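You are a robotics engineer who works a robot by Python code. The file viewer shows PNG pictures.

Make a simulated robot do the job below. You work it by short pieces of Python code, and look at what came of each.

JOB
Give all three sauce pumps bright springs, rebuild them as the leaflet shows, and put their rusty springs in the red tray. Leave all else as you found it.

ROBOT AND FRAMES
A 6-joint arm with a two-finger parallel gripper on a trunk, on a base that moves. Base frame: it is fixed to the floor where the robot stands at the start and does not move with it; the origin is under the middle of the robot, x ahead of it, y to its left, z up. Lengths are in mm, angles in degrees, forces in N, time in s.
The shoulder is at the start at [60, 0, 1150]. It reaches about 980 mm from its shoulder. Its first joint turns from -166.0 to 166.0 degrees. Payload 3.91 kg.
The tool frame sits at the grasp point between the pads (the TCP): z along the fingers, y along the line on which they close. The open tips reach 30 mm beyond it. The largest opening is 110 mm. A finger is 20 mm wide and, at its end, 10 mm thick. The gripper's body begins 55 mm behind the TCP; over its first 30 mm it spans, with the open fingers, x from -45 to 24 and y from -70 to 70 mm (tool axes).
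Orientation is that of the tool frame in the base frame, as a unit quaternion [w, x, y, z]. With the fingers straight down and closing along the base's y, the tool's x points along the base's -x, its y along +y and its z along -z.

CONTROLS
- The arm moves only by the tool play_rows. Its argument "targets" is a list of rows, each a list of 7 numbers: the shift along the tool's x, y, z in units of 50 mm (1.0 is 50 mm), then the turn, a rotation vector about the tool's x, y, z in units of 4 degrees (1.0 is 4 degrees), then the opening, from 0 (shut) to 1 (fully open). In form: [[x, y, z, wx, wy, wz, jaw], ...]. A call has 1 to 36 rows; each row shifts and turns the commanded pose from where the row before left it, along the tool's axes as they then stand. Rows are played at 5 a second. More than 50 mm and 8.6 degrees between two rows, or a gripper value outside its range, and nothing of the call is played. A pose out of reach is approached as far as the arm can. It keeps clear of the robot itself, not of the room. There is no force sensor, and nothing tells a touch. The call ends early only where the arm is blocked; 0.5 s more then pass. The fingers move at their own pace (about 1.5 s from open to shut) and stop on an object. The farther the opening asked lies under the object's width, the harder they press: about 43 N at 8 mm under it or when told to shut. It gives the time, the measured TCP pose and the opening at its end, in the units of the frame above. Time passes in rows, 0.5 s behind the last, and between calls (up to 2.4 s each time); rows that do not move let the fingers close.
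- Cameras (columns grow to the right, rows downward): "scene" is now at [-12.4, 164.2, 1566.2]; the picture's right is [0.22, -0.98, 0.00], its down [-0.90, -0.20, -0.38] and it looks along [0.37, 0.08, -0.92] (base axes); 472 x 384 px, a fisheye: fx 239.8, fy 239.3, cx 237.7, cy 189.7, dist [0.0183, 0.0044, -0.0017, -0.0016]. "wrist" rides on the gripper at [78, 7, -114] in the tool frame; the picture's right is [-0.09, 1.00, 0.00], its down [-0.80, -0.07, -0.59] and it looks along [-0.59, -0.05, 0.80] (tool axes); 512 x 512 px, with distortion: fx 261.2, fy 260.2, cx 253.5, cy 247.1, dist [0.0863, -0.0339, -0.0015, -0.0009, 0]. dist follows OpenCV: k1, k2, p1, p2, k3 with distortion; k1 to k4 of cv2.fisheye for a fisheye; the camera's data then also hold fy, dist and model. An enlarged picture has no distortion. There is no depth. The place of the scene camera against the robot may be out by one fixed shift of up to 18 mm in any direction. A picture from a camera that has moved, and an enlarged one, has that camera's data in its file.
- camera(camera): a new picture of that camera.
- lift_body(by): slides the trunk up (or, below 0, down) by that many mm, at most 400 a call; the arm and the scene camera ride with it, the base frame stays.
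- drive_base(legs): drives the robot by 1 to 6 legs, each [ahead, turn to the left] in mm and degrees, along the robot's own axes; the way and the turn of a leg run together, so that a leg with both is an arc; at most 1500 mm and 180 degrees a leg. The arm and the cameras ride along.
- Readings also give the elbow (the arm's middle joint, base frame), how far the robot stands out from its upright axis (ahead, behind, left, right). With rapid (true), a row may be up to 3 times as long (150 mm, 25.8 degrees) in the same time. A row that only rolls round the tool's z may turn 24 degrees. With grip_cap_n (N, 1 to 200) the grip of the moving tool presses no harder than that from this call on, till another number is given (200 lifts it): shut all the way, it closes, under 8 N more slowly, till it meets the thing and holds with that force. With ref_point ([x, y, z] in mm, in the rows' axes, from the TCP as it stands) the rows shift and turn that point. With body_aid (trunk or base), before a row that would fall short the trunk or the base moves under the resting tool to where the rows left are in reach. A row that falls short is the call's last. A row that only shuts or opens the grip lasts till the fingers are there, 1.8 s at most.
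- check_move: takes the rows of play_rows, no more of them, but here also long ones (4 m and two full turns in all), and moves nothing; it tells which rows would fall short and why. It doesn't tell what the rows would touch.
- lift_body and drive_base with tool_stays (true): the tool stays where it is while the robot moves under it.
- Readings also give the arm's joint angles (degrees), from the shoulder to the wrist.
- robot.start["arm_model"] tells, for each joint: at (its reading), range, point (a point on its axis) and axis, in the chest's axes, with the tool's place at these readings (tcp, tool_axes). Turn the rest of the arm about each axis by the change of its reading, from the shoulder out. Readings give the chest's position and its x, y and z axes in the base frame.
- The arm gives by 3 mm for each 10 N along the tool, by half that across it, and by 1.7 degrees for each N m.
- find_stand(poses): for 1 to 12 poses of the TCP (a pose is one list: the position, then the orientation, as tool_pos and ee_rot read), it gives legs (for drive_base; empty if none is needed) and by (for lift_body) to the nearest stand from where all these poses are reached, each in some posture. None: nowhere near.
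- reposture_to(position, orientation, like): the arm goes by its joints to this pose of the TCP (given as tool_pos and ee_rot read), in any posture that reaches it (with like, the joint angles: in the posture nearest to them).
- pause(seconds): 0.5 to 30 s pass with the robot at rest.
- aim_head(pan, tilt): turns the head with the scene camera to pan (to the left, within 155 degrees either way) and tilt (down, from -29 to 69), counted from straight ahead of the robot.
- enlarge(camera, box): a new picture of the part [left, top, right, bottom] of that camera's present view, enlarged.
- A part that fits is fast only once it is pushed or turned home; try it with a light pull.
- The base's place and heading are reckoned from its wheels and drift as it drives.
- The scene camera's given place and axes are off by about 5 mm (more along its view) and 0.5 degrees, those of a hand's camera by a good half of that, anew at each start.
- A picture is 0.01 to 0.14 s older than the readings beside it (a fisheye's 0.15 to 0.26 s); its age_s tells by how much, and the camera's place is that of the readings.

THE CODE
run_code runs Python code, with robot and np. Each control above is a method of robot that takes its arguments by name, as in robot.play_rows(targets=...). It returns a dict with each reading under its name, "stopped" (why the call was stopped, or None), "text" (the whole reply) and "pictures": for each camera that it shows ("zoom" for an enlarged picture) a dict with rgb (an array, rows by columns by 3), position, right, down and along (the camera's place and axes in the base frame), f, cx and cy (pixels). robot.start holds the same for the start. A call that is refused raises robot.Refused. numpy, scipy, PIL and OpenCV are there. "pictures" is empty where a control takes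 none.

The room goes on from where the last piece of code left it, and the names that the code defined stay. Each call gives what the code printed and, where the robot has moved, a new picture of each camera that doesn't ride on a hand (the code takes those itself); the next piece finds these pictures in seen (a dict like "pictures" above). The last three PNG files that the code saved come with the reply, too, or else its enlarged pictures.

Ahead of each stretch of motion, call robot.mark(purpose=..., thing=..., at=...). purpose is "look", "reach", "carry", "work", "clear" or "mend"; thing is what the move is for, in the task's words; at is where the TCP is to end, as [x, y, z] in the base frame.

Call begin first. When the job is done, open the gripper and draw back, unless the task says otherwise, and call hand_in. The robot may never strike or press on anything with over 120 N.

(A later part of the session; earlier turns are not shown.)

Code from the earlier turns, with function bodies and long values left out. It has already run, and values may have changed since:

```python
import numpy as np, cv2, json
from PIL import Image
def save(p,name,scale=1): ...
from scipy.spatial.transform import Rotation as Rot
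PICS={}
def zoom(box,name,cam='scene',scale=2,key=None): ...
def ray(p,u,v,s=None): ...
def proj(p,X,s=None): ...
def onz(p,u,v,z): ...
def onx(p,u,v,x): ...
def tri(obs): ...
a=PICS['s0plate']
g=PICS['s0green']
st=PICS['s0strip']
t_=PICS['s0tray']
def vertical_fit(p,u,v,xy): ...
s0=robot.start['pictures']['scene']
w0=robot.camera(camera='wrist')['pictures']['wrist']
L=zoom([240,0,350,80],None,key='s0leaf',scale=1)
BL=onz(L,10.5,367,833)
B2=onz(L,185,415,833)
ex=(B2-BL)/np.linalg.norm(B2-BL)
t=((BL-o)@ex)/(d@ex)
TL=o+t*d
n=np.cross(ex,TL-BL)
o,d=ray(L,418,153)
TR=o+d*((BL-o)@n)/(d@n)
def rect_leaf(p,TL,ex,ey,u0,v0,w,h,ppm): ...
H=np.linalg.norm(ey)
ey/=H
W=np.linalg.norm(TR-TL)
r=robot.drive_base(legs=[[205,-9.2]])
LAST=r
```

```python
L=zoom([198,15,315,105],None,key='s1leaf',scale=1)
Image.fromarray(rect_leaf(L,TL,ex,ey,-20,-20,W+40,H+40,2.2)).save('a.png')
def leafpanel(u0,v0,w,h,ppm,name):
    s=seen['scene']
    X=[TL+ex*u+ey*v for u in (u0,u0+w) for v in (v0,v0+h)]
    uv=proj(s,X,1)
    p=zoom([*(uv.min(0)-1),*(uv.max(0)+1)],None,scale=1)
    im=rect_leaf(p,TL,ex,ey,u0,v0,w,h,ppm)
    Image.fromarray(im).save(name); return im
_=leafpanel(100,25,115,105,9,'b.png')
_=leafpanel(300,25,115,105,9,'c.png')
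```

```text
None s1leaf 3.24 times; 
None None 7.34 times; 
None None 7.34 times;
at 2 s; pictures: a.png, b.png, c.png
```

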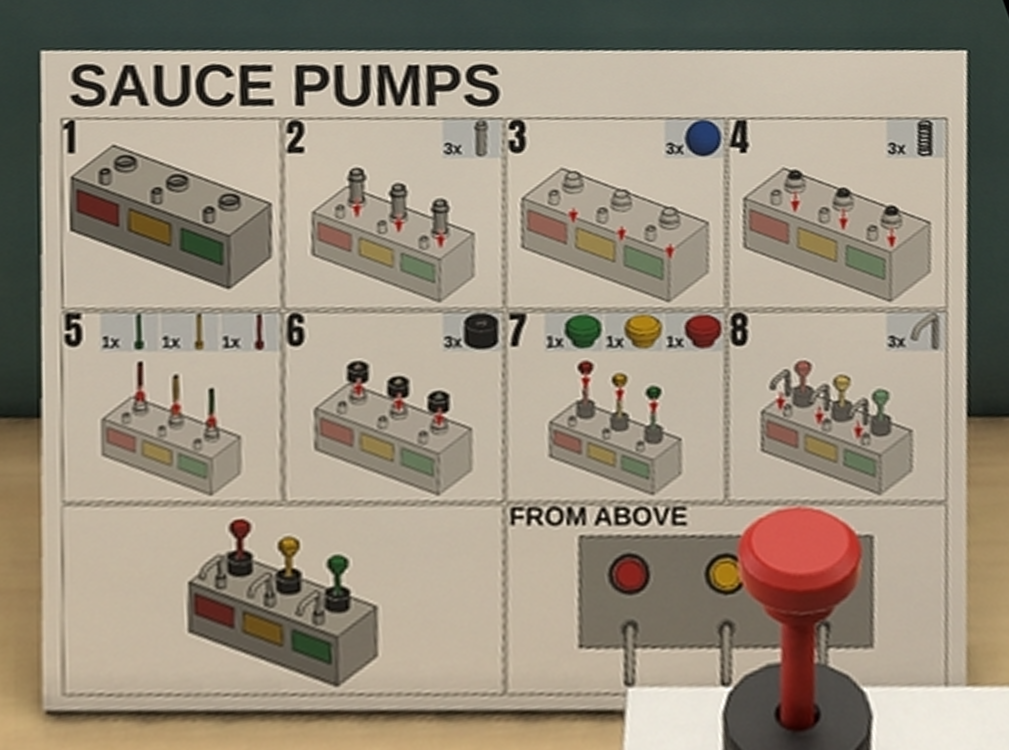

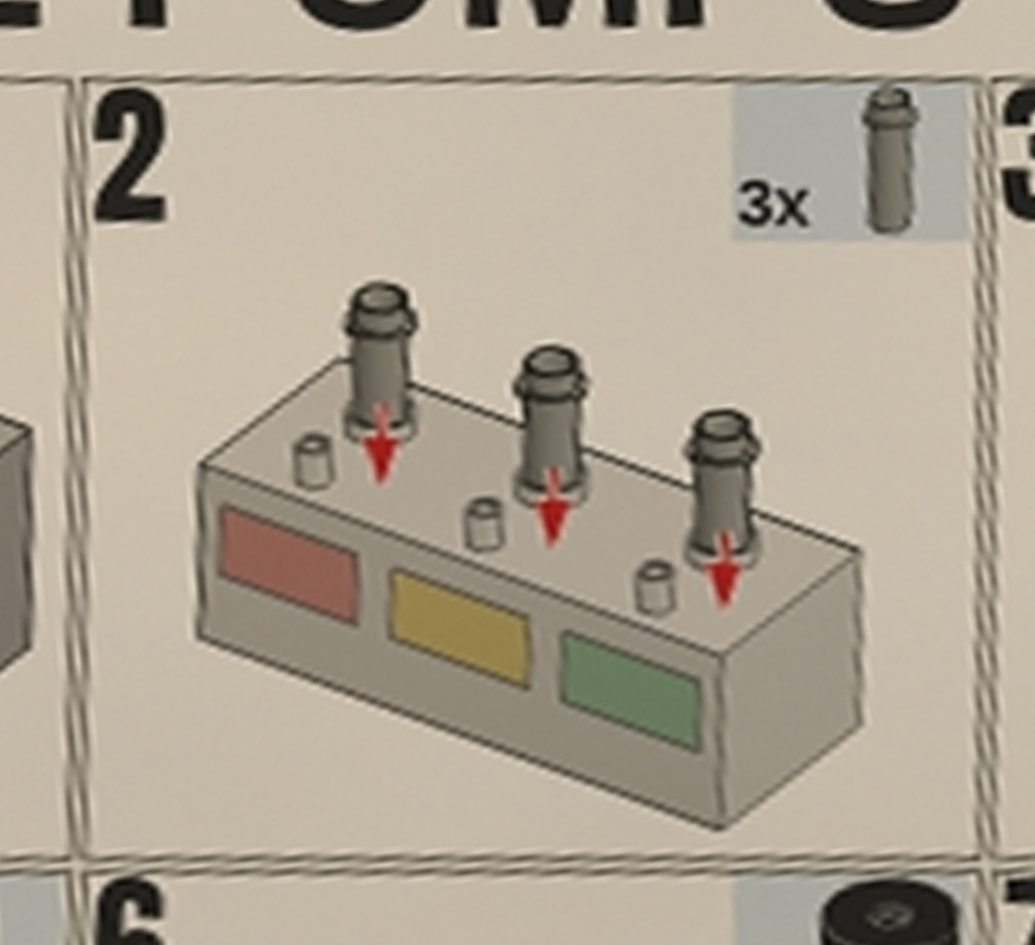

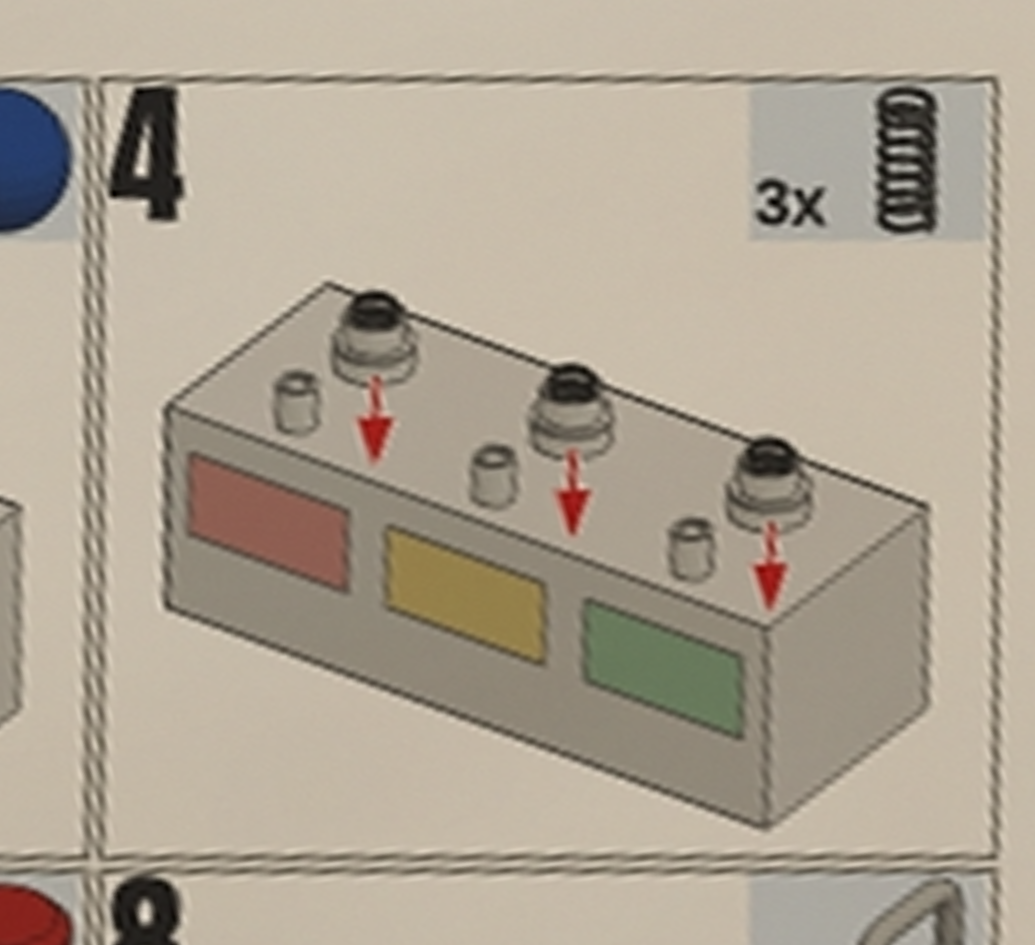

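```python
_=leafpanel(200,25,115,105,9,'a.png')
_=leafpanel(0,112,115,105,9,'b.png')
_=leafpanel(100,112,115,105,9,'c.png')
```

```text
None None 7.34 times; 
None None 7.34 times; 
None None 7.34 times;
at 2 s; pictures: a.png, b.png, c.png
```

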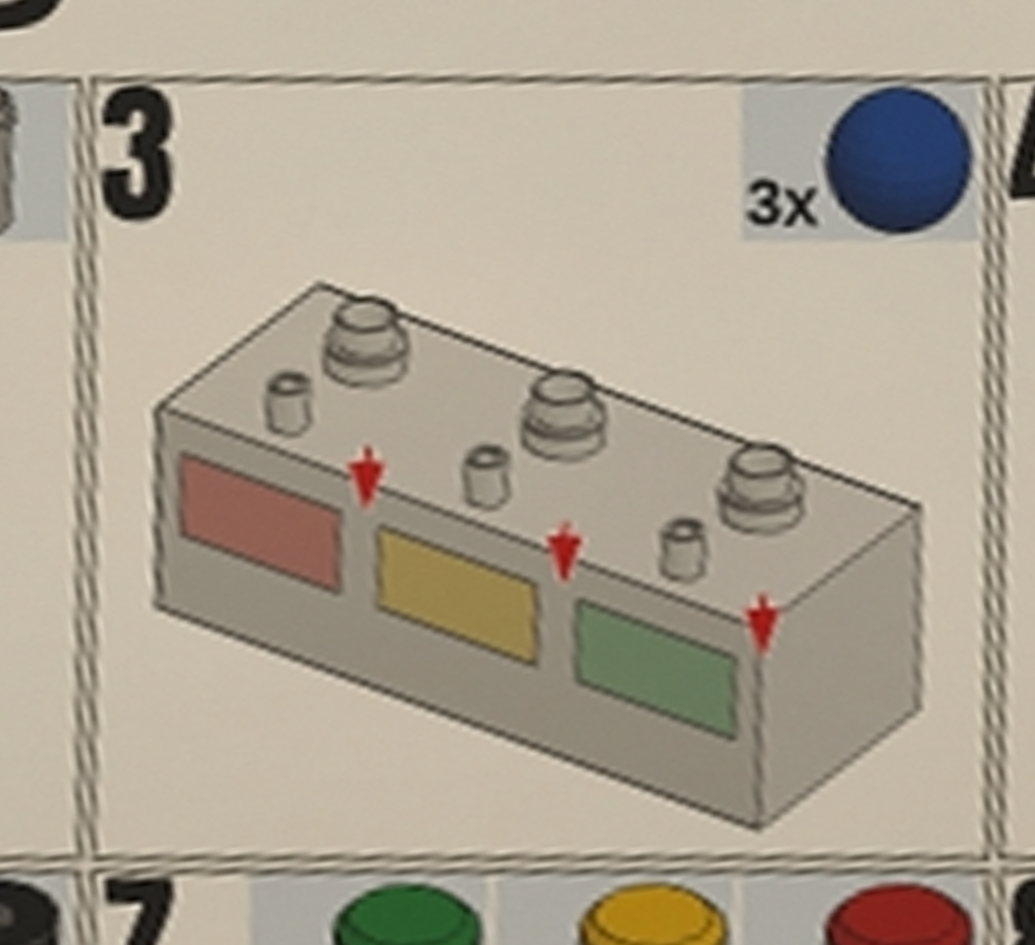

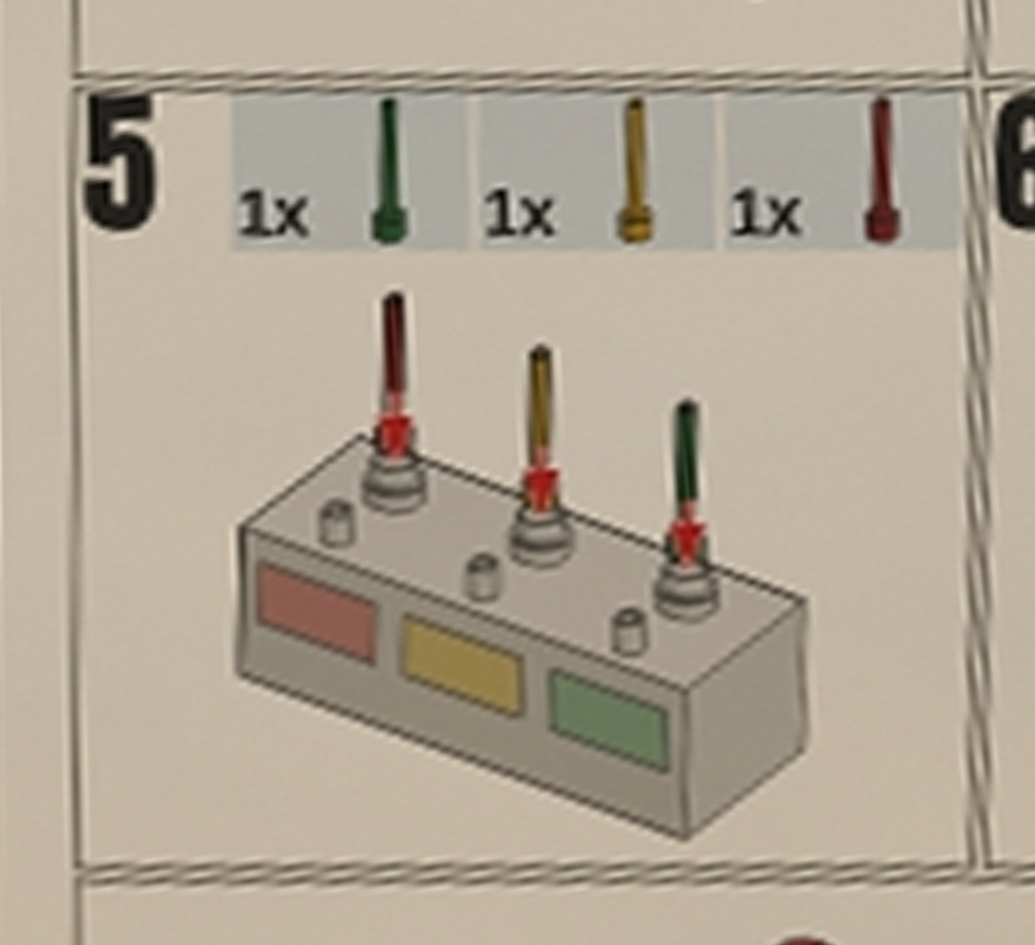

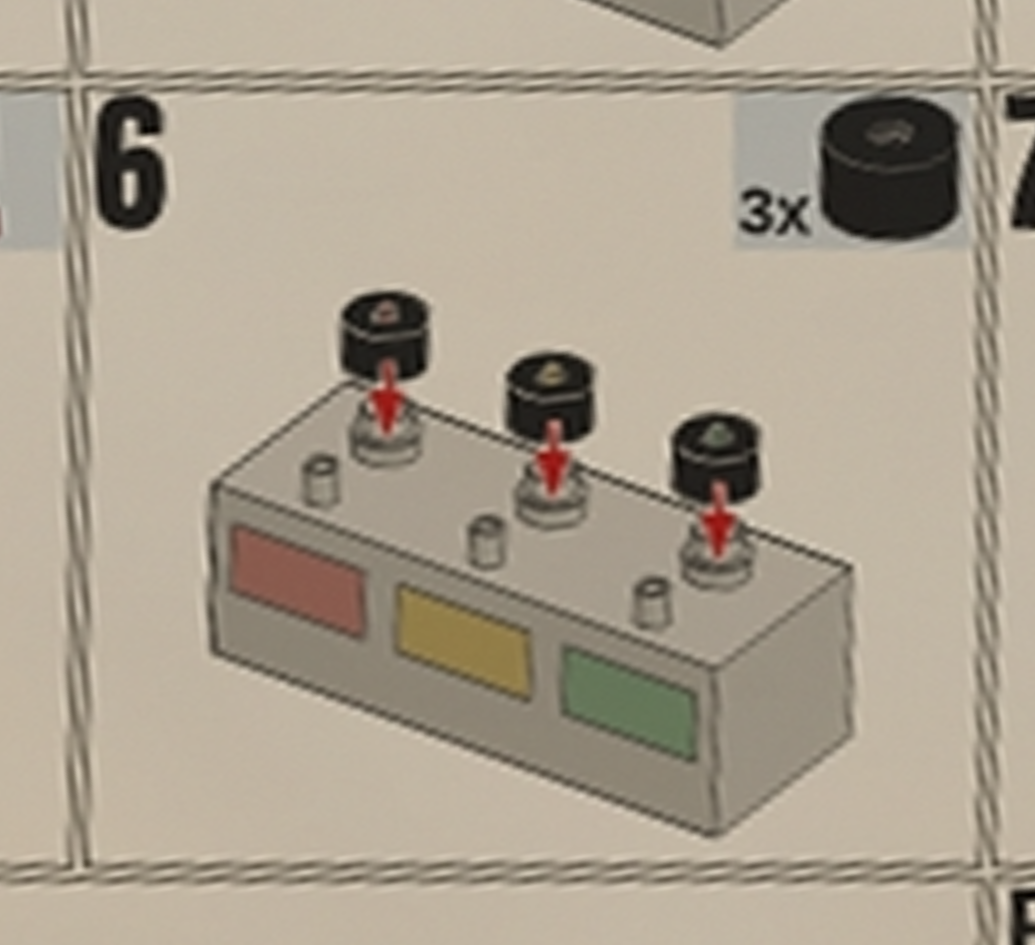

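```python
_=leafpanel(200,112,115,105,9,'a.png')
_=leafpanel(300,112,115,105,9,'b.png')
_=leafpanel(40,200,115,100,9,'c.png')
```

```text
None None 7.34 times; 
None None 7.34 times; 
None None 7.34 times;
at 2 s; pictures: a.png, b.png, c.png
```

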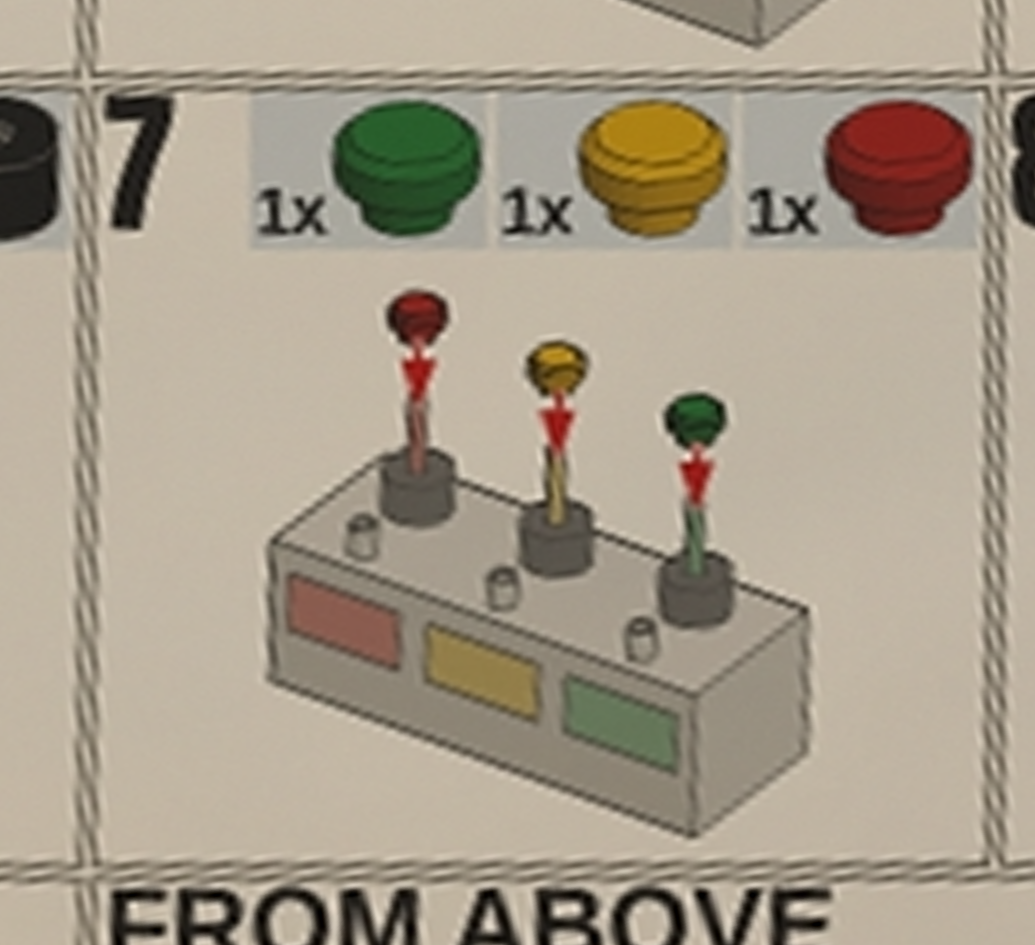

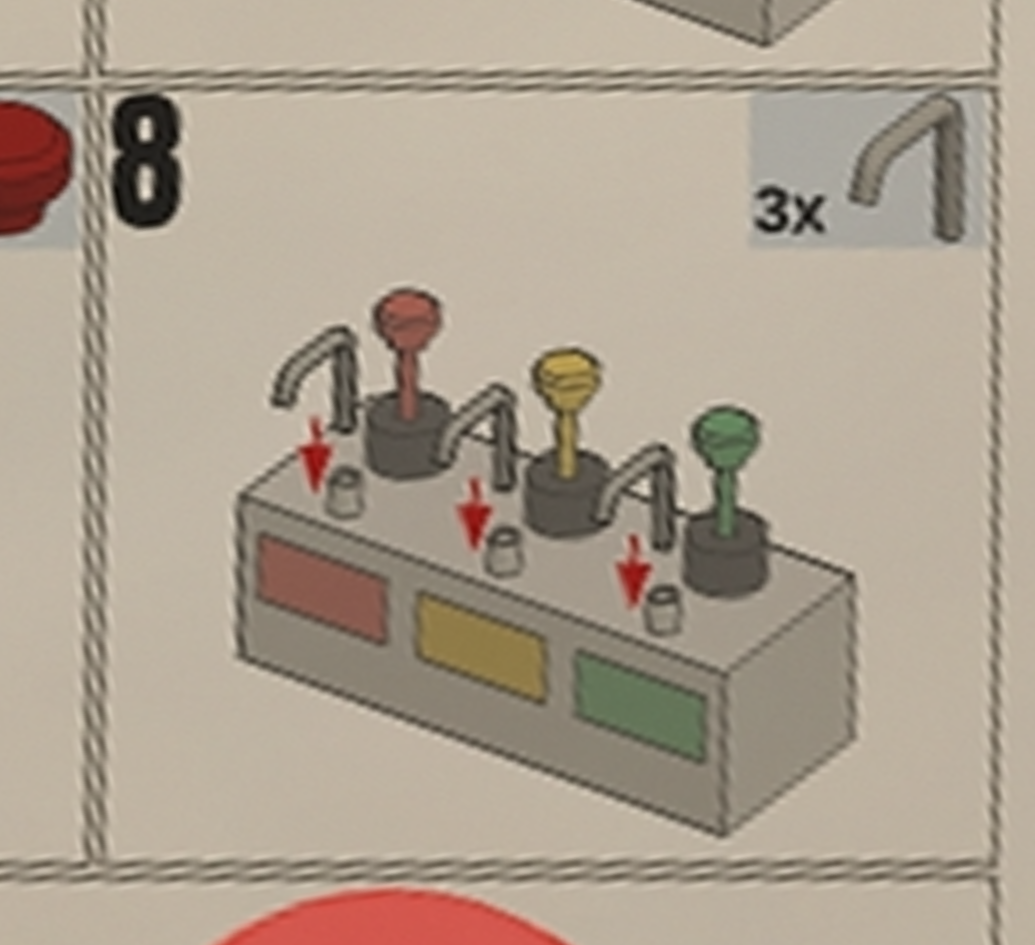

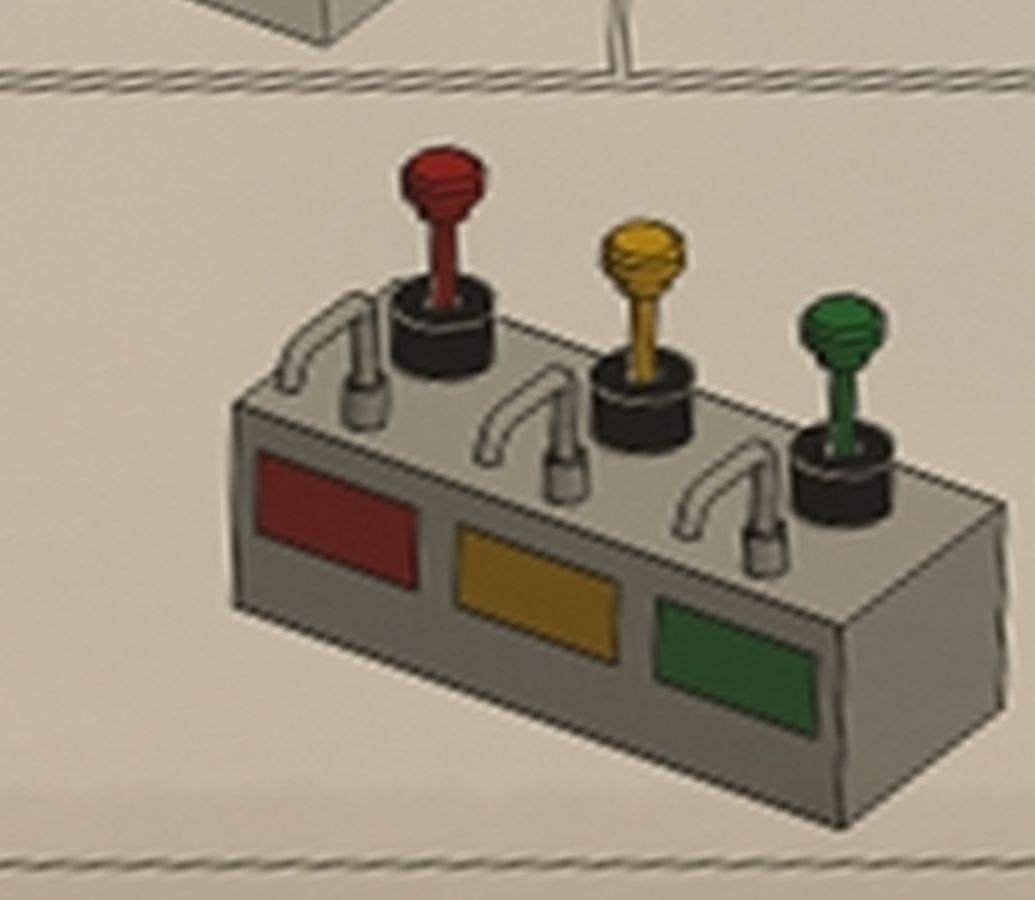

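```python
print({k:v for k,v in LAST.items() if k not in('pictures','text')})
r=robot.camera(camera='wrist'); print(r.keys(), r['text']); p=r['pictures']['wrist']; save(p,'a.png',1.8)
print({k:(np.array(v).tolist() if k!='rgb' else v.shape) for k,v in p.items()})
zoom([245,70,375,175],'b.png',key='s1box')
zoom([355,85,425,155],'c.png',key='s1tray')
import inspect
print([m for m in dir(robot) if not m.startswith('_')])
```

```text
{'stopped': None, 'clock': 2.1, 'tool_pos': [464.4, -349.3, 1275.6], 'ee_rot': [0.0, 0.078, 0.997, 0.0], 'grip_width': 110.0, 'joint angles': [48.8, -2.3, 0.0, 109.0, 0.0, 73.3, -48.8], 'elbow': [270.1, -38.8, 1552.4], 'trunk travel left (down, up)': [-575.0, 35.0], 'robot x, y, heading': [199.5, -11.4, -9.1], 'stands out': [371.0, 260.0, 263.0, 361.0], 'chest position': [199.5, -11.8, 1150.2], 'chest axes': [[0.9875, -0.1574, -0.0006], [0.1574, 0.9875, 0.0], [0.0006, -0.0001, 1.0]], 'head pan, tilt': [12.5, 67.6]}
dict_keys(['stopped', 'text', 'taken', 'pictures']) taken
{'position': [388.9, -331.0, 1389.3], 'right': [0.2439, 0.9698, 0.0002], 'down': [0.78, -0.1963, 0.5944], 'along': [0.5764, -0.1448, -0.8042], 'f': 261.2, 'cx': 253.5, 'cy': 247.1, 'fy': 260.2, 'dist': [0.0863, -0.0339, -0.0015, -0.0009, 0.0], 'model': 'radial', 'age_s': 0.042, 'rgb': (512, 512, 3)}
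b.png s1box 2.92 times; 
c.png s1tray 3.75 times; 
['Refused', 'start']
at 2 s; pictures: a.png, b.png, c.png
```

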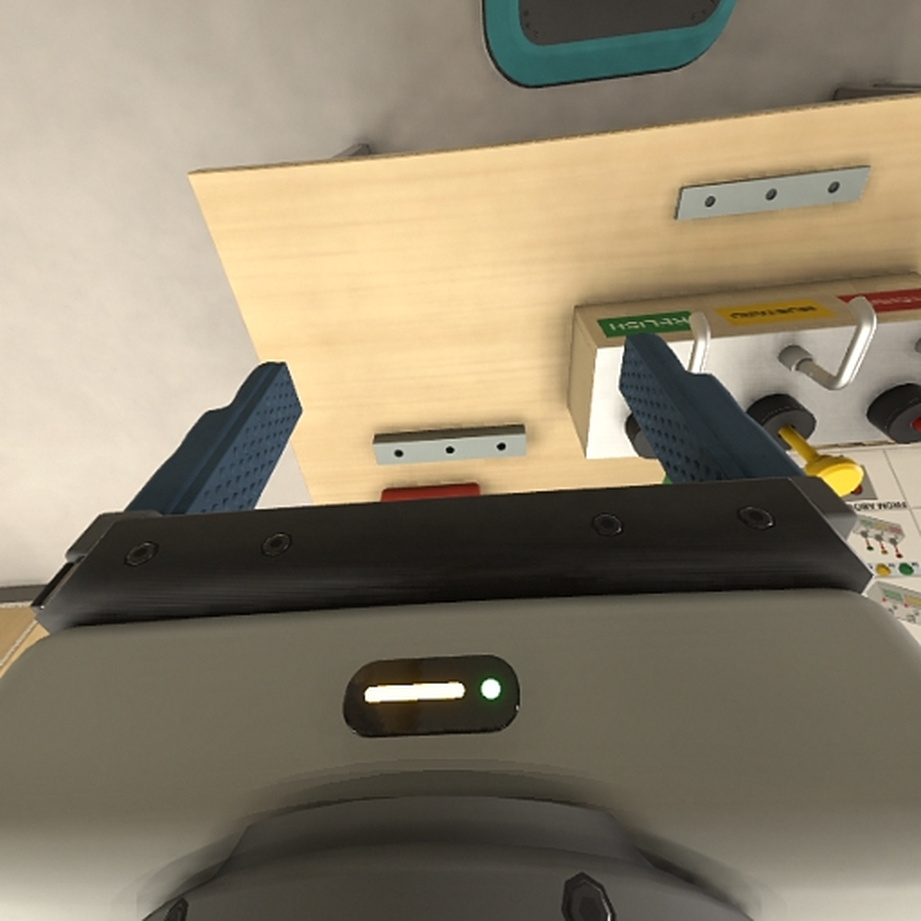

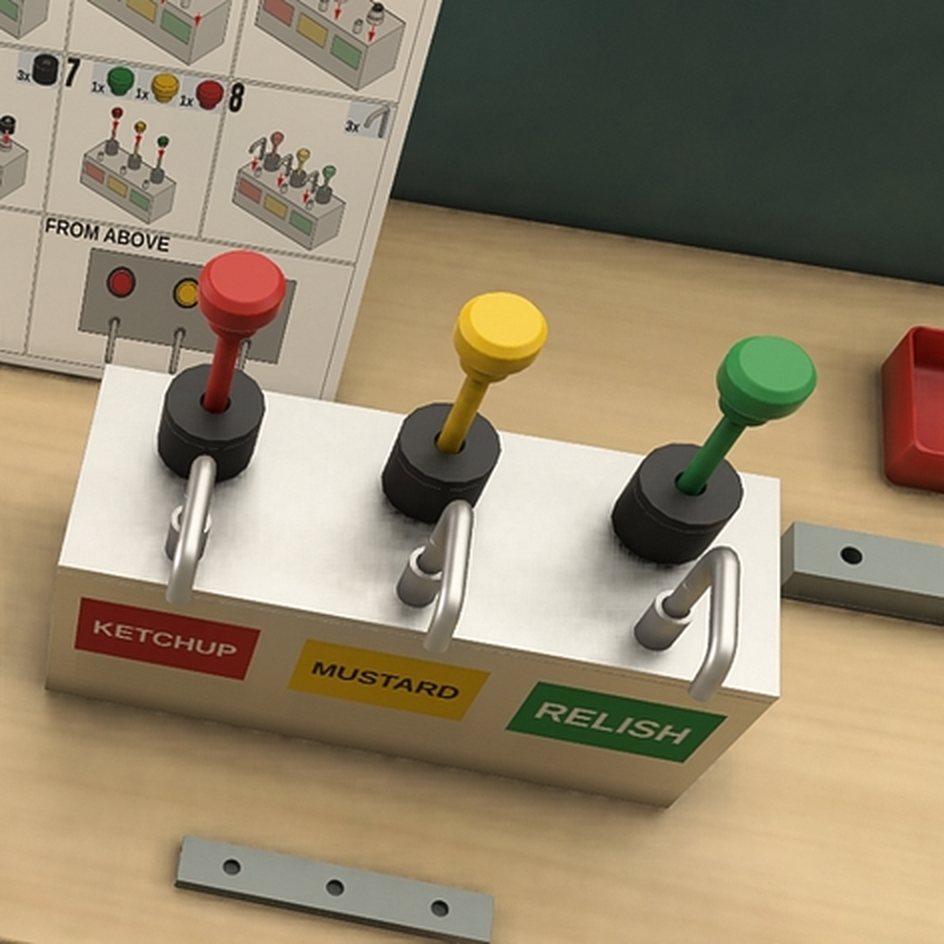

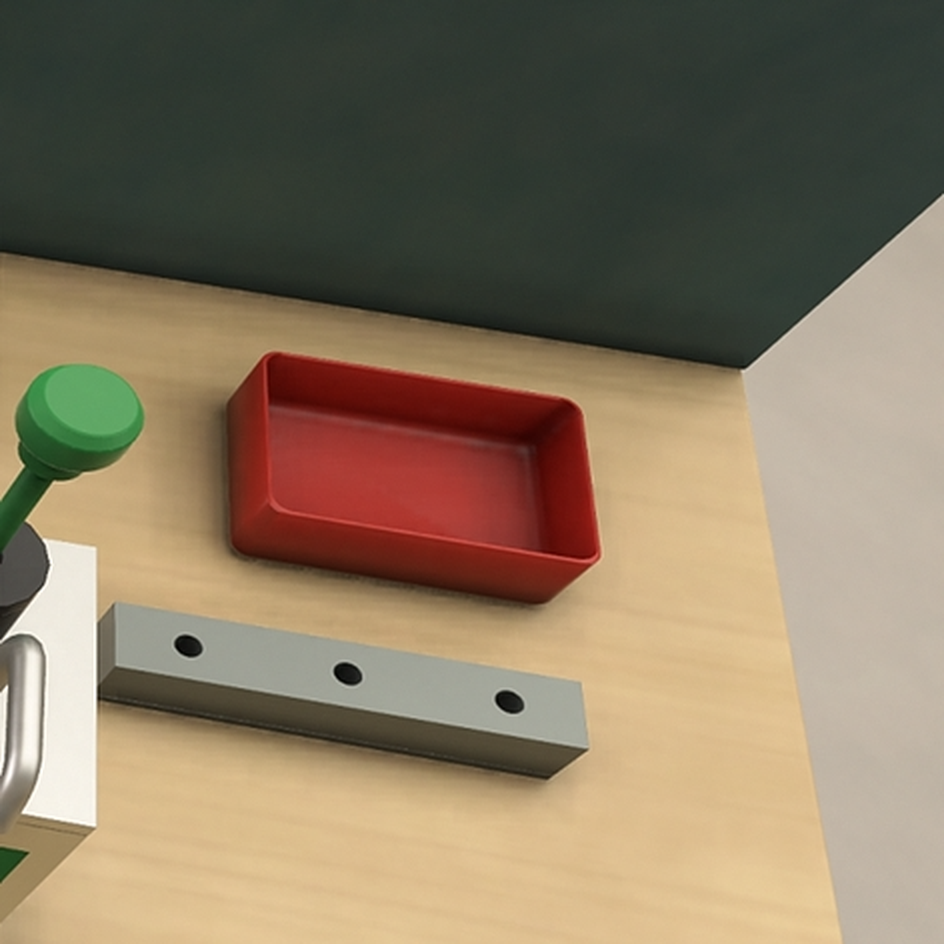

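```python
TH=np.radians(-9.2)
RB=Rot.from_euler('z',TH).as_matrix()   # bench -> base
def toB(v): return RB.T@np.array(v,float)
def toW(v): return RB@np.array(v,float)
def benchify(p):
    for k in ('position','right','down','along'): p[k]=toB(p[k])
    p['bench']=True; return p
for k in PICS:
    if not PICS[k].get('bench'): benchify(PICS[k])
def zoom(box,name=None,cam='scene',scale=2,key=None):
    r=robot.enlarge(camera=cam,box=[int(round(b)) for b in box]); p=benchify(r['pictures']['zoom']); p['scale']=scale; p['cam']=cam
    if name: save(p,name,scale)
    if key: PICS[key]=p
    return p
zoom([365,70,495,140],'a.png','wrist',key='w1strip')
zoom([195,205,345,290],'b.png','wrist',key='w1blk')
zoom([385,145,512,285],'c.png','wrist',key='w1box')
```

```text
at 2 s; pictures: a.png, b.png, c.png
```

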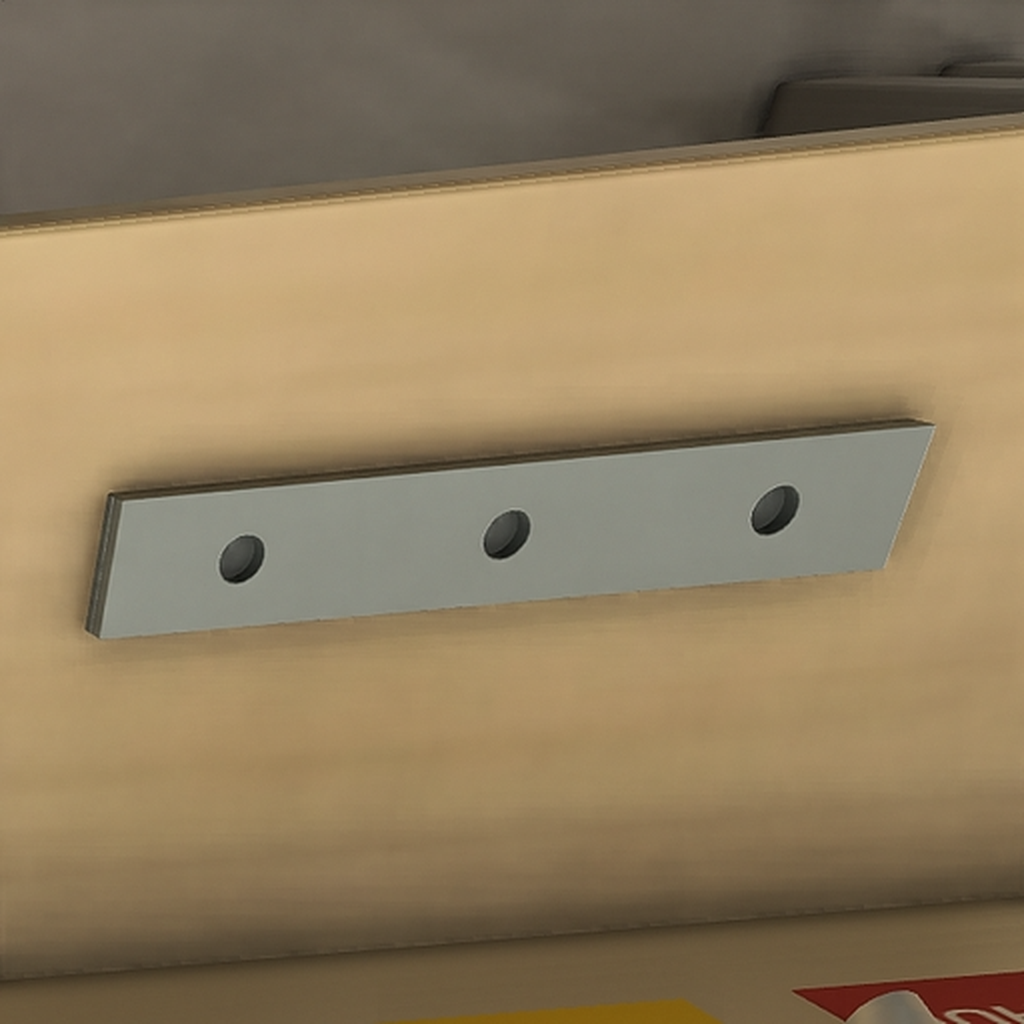

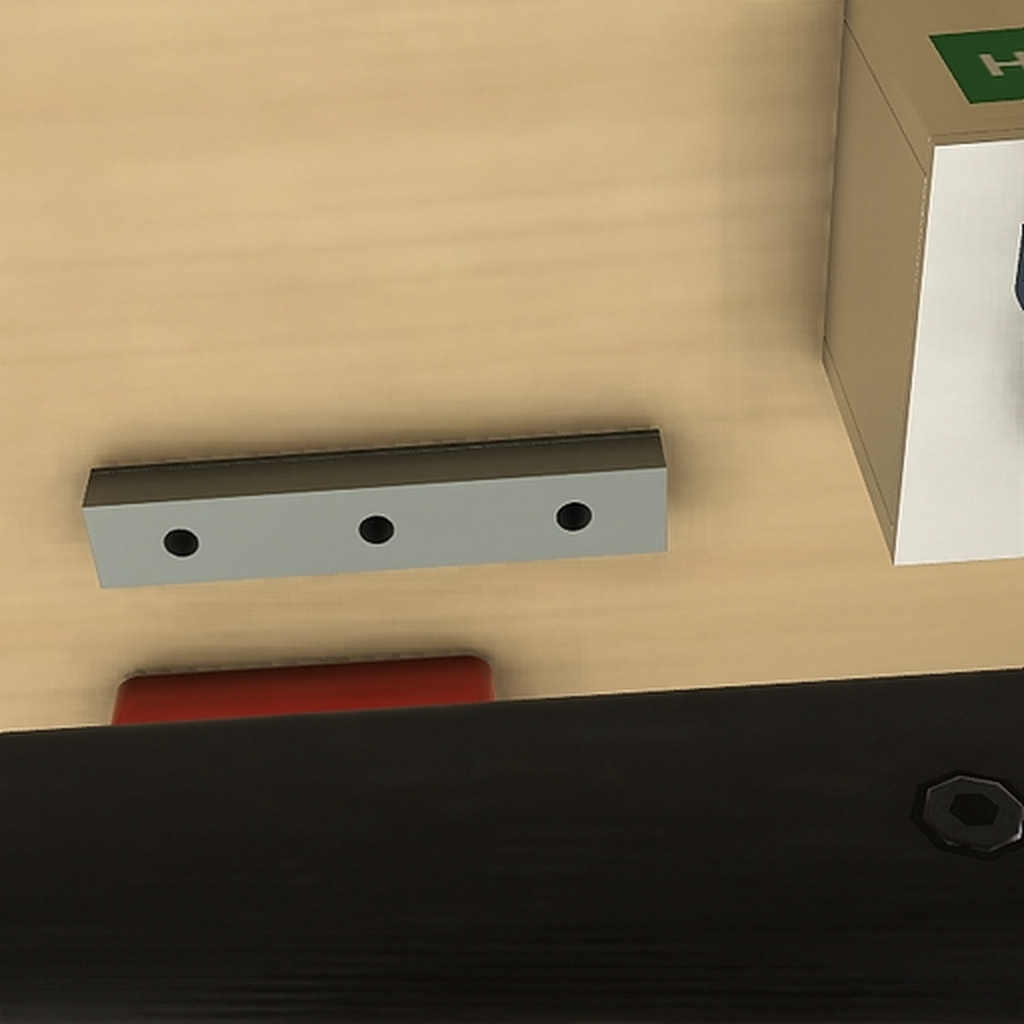

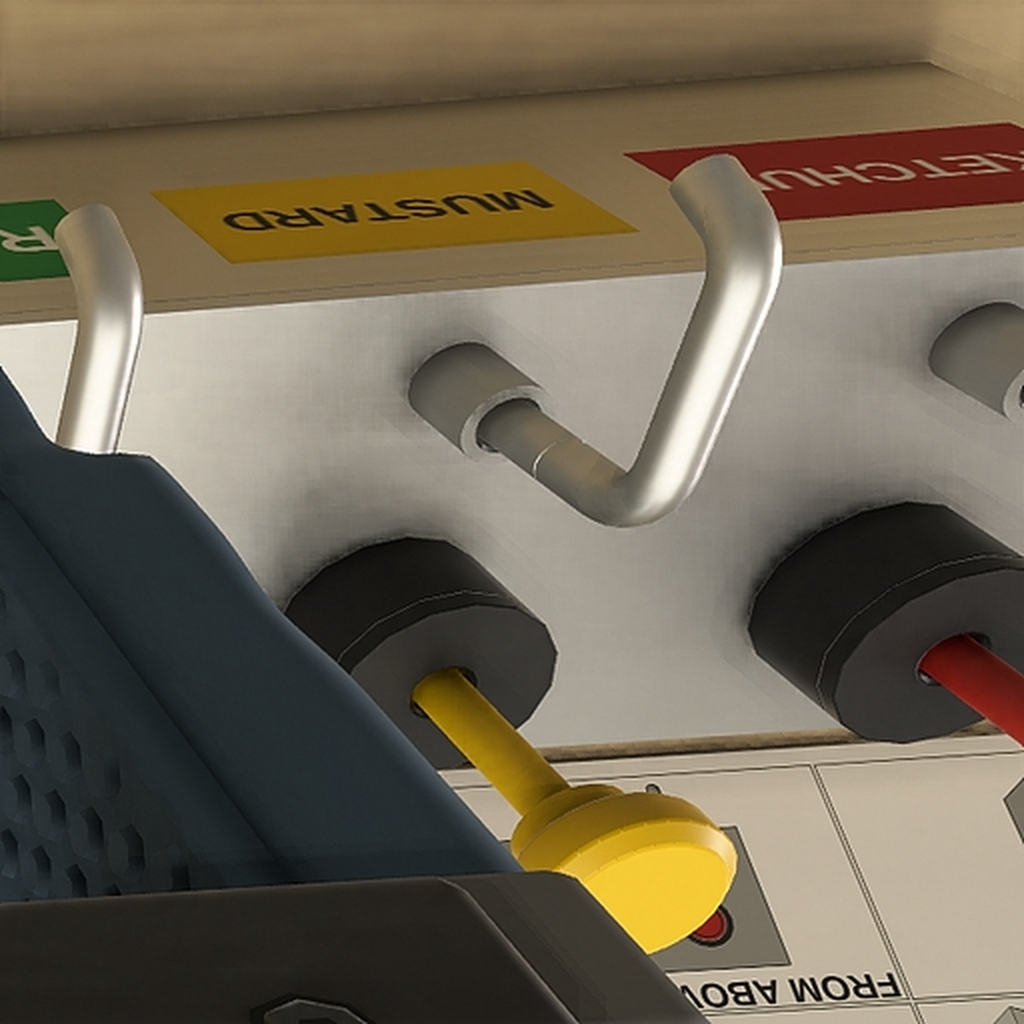

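```python
sb=PICS['s1box']; stp=PICS['s1tray']; ws=PICS['w1strip']; wb=PICS['w1blk']; wx=PICS['w1box']
for n,o in dict(
 stripR=[(sb,439.5,908),(ws,242,558.5)],stripM=[(sb,335,887),(ws,506.5,534)],stripL=[(sb,231.5,867),(ws,775,509.5)],
 blkL=[(stp,188,646),(wb,574,516)],blkM=[(stp,347.5,673.5),(wb,376,529)],blkR=[(stp,509,702),(wb,181,542)],
 blkFRb=[(stp,548,779),(wb,92,469)],
 boxFR=[(sb,780,696),(wb,934,147)],boxBR=[(sb,780,479),(wb,896,565)],boxFLb=[(sb,46,689),(wx,930,63)],
 musTL=[(sb,307,639),(wx,639,231)],musBL=[(sb,288,688),(wx,526,162)],musTR=[(sb,491,671),(wx,232,263)],musBR=[(sb,464,720),(wx,153,191)],
 colYtop=[(sb,450,443),(wx,445,690)],knobYtop=[(sb,503,322),(wx,645,898)],
 ).items():
    print(n,*tri(o))
# wrist only, from both stands
w=PICS['w0a']
for n,o in dict(boxFR=[(w,122,737),(wb,934,147)],relTR=[(w,160,691),(wb,970,102)],relBR=[(w,145,602),(wb,929,36)],stripFR=[(w,435,276),(ws,122,500)],stripBR=[(w,416,350),(ws,101,638)],stripFL=[(w,955,309),(ws,935,425)]).items(): print(n,*tri(o))
```

```text
stripR [557.   -12.46 841.72] [3.33 3.33]
stripM [557.2   46.66 841.3 ] [3.46 3.46]
stripL [557.24 105.99 840.78] [3.31 3.31]
blkL [ 841.91 -233.6   857.54] [4.16 4.16]
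blkM [ 841.27 -307.2   858.19] [4.29 4.29]
blkR [ 840.12 -380.21  859.29] [4.21 4.21]
blkFRb [ 819.3  -412.97  836.83] [3.93 3.93]
boxFR [ 655.82 -140.74  953.06] [3.61 3.61]
boxBR [ 797.35 -139.97  953.06] [3.87 3.87]
boxFLb [656.03 233.68 832.84] [3.34 3.34]
musTL [655.54  95.79 928.93] [3.53 3.53]
musBL [655.35  95.56 881.38] [3.52 3.52]
musTR [655.4   -2.47 930.04] [3.99 3.99]
musBR [653.43  -3.37 885.07] [3.56 3.56]
colYtop [748.75  46.74 988.1 ] [3.81 3.81]
knobYtop [ 749.65   47.72 1066.79] [3.73 3.73]
boxFR [ 654.59 -140.79  947.74] [0.03 0.03]
relTR [ 652.66 -126.13  925.85] [0.15 0.15]
relBR [ 654.24 -125.04  874.72] [0.03 0.03]
stripFR [539.77 -42.68 839.63] [0.22 0.22]
stripBR [569.84 -40.4  835.15] [0.08 0.08]
stripFL [540.55 136.02 836.74] [0.01 0.01]
at 2 s; pictures: none, as the robot has not moved
```

```python
from scipy.spatial.transform import Slerp
R0=np.diag([-1.,1,-1])
def Rz(d): return Rot.from_euler('z',d,degrees=True).as_matrix()
def Ry(d): return Rot.from_euler('y',d,degrees=True).as_matrix()
def Rx(d): return Rot.from_euler('x',d,degrees=True).as_matrix()
class S: pass
S.P=toB([465,-349.3,1275.8]); S.R=RB.T@Rz(-9.07)@R0; S.jaw=110.; S.log=[]; S.last=LAST
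def q2R(q): return Rot.from_quat([q[1],q[2],q[3],q[0]]).as_matrix()
def WP(P,R=None,jaw=None,v=220,r=0,w=36): return dict(P=np.array(P,float),R=R,jaw=jaw,v=v,r=r,w=w)
def plan(wps,acc=600.,P0=None,R0_=None,jaw0=None):
    """wps: waypoints; v,w,jaw belong to the leg that leads to it; r: blend radius at it"""
    Ps=[S.P if P0 is None else P0]; Rs=[S.R if R0_ is None else R0_]; js=[]; j=S.jaw if jaw0 is None else jaw0
    for w in wps:
        Ps.append(w['P']); Rs.append(Rs[-1] if w['R'] is None else w['R']); j=j if w['jaw'] is None else w['jaw']; js.append(j)
    n=len(wps); K=5.5 # mm per degree
    rv=[Rot.from_matrix(Rs[i].T@Rs[i+1]).as_rotvec() for i in range(n)]
    Ln=[max(np.linalg.norm(Ps[i+1]-Ps[i]),np.degrees(np.linalg.norm(rv[i]))*K,1e-6) for i in range(n)]
    cum=np.r_[0,np.cumsum(Ln)]
    rad=[0]+[min(wps[i]['r'],Ln[i]*(0.5 if i>0 and wps[i-1]['r']>0 else 0.95),Ln[i+1]*(0.5 if wps[i+1]['r']>0 and i+1<n-1 else 0.95)) for i in range(n-1)]+[0]
    def ramp(x,r): return np.where(x<=-r,0,np.where(x>=r,x,(x+r)**2/(4*r))) if r>0 else np.maximum(x,0)
    s=np.linspace(0,cum[-1],max(200,int(cum[-1]*3)))
    fr=np.array([(ramp(s-cum[i],rad[i])-ramp(s-cum[i+1],rad[i+1]))/Ln[i] for i in range(n)])
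    seg=np.clip(np.searchsorted(cum,s,side='left')-1,0,n-1)
    vm=[]
    for i in range(n):
        d=np.linalg.norm(Ps[i+1]-Ps[i]); a=np.degrees(np.linalg.norm(rv[i]))
        vm.append(Ln[i]/max(d/wps[i]['v'],a/wps[i]['w'],1e-9))
    v=np.array(vm)[seg].clip(0,240); v[0]=min(v[0],40); v[-1]=min(v[-1],15); ds=s[1]-s[0]
    for i in range(1,n):
        if rad[i]==0:
            d0=Ps[i]-Ps[i-1]; d1=Ps[i+1]-Ps[i]
            if d0@d1<0.95*np.linalg.norm(d0)*np.linalg.norm(d1): k=np.argmin(abs(s-cum[i])); v[k]=min(v[k],10)
    for k in range(1,len(s)): v[k]=min(v[k],np.sqrt(v[k-1]**2+2*acc*ds))
    for k in range(len(s)-2,-1,-1): v[k]=min(v[k],np.sqrt(v[k+1]**2+2*acc*ds))
    t=np.r_[0,np.cumsum(2*ds/(v[1:]+v[:-1]))]; N=max(1,int(np.ceil(t[-1]/0.2)))
    out=[]
    for k in range(1,N+1):
        sk=np.interp(t[-1]*k/N,t,s); f=[np.interp(sk,s,fr[i]) for i in range(n)]
        P=Ps[0]+sum(f[i]*(Ps[i+1]-Ps[i]) for i in range(n)); R=Rs[0]
        for i in range(n): R=R@Rot.from_rotvec(rv[i]*f[i]).as_matrix()
        out.append((P,R,js[int(np.clip(np.searchsorted(cum,sk-1e-6)-1,0,n-1))]))
    return out
def torows(path,P=None,R=None):
    P=S.P if P is None else P; R=S.R if R is None else R; rows=[]
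    for P1,R1,j in path:
        d=R.T@(P1-P)/50; w=np.degrees(Rot.from_matrix(R.T@R1).as_rotvec())/4
        rows.append([float(x) for x in (*d,*w,np.clip(j/110,0,1))]); P,R=P1,R1
    return rows
def report(r,tag=''):
    Pm=toB(r['tool_pos']); Rm=RB.T@q2R(r['ee_rot']); e=np.degrees(Rot.from_matrix(Rm@S.R.T).as_rotvec())
    S.Pm=Pm; S.Rm=Rm; S.last=r; S.log.append((tag,S.P.copy(),S.R.copy(),Pm,Rm,r['grip_width'],r['joint angles'],r['chest position']))
    print(f"{tag} t={r['clock']} cmd={S.P} err={Pm-S.P} rot={e} grip={r['grip_width']} J={r['joint angles']} chestz={r['chest position'][2]} stopped={r['stopped']}")
def run(path,tag='',**kw):
    for i in range(0,len(path),36):
        part=path[i:i+36]
        r=robot.play_rows(targets=torows(part),**kw)
        S.P,S.R,S.jaw=part[-1]
        report(r,tag)
        if r['stopped']: print(r['text']); raise RuntimeError('stopped')
    return r
def go(wps,tag='',**kw): return run(plan(wps),tag,**kw)
def hold(n,jaw=None,P=None,R=None): return [(S.P if P is None else np.array(P,float),S.R if R is None else R,S.jaw if jaw is None else jaw)]*n
def mark(purpose,thing,P): robot.mark(purpose=purpose,thing=thing,at=[float(x) for x in toW(P).round(1)])
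def check(path):
    r=robot.check_move(targets=torows(path[:36])); print(len(path),r['text'])
path=plan([WP([745,-85,1190],R0,jaw=76,r=60),WP([750,-78,1120])])
for P,R,j in path: print(P,j)
check(path)
```

```text
[ 527.73 -260.09 1271.  ] 76
[ 554.54 -238.49 1261.01] 76
[ 584.47 -214.37 1249.85] 76
[ 614.4  -190.25 1238.69] 76
[ 644.33 -166.13 1227.53] 76
[ 674.27 -142.   1216.37] 76
[ 704.11 -117.94 1205.12] 76
[ 728.3   -98.1  1187.91] 76
[ 743.45  -84.97 1161.16] 76
[ 749.09  -79.27 1132.55] 76
[ 750.  -78. 1120.] 76
11 every row is in reach
at 2 s; pictures: scene
```

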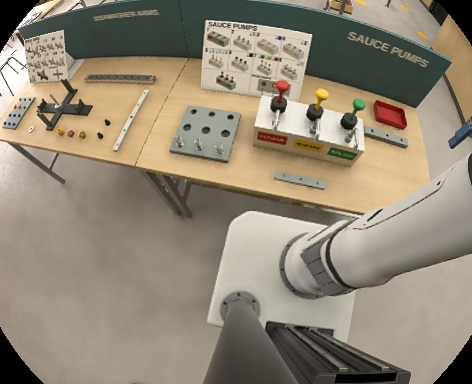

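```python
BOXES={'R':[250,76,315,141],'Y':[285,82,350,147],'G':[318,92,383,157]}
for k,b in BOXES.items(): zoom(b,None,key='ref'+k)
zoom([165,98,245,168],None,key='s1plate')
SC=benchify(dict(robot.camera(camera='scene')['pictures']['scene']))
mark('reach','green knob',[750,-78,1074])
run(path,'preKnobG')
def wfull(name=None,key=None,scale=1.8):
    p=benchify(robot.camera(camera='wrist')['pictures']['wrist']); p['scale']=scale; p['cam']='wrist'; p['P']=S.P.copy(); p['R']=S.R.copy()
    if name: save(p,name,scale)
    if key: PICS[key]=p
    return p
def wz(box,name=None,key=None,scale=2):
    p=zoom(box,name,'wrist',scale,key); p['P']=S.P.copy(); p['R']=S.R.copy(); p['Pm']=S.Pm.copy(); return p
wfull('a.png','w2full'); wz([170,110,340,280],'b.png','w2knob')
zoom([290,20,420,170],'c.png',key='s2hand')
```

```text
preKnobG t=4.7 cmd=[ 750.  -78. 1120.] err=[ 3.04  0.1  -2.1 ] rot=[-0.01  0.11  0.25] grip=76.0 J=[11.4, 21.2, 0.0, 104.5, 0.0, 54.4, -11.4] chestz=1150.3 stopped=None
at 5 s; pictures: scene, a.png, b.png, c.png
```

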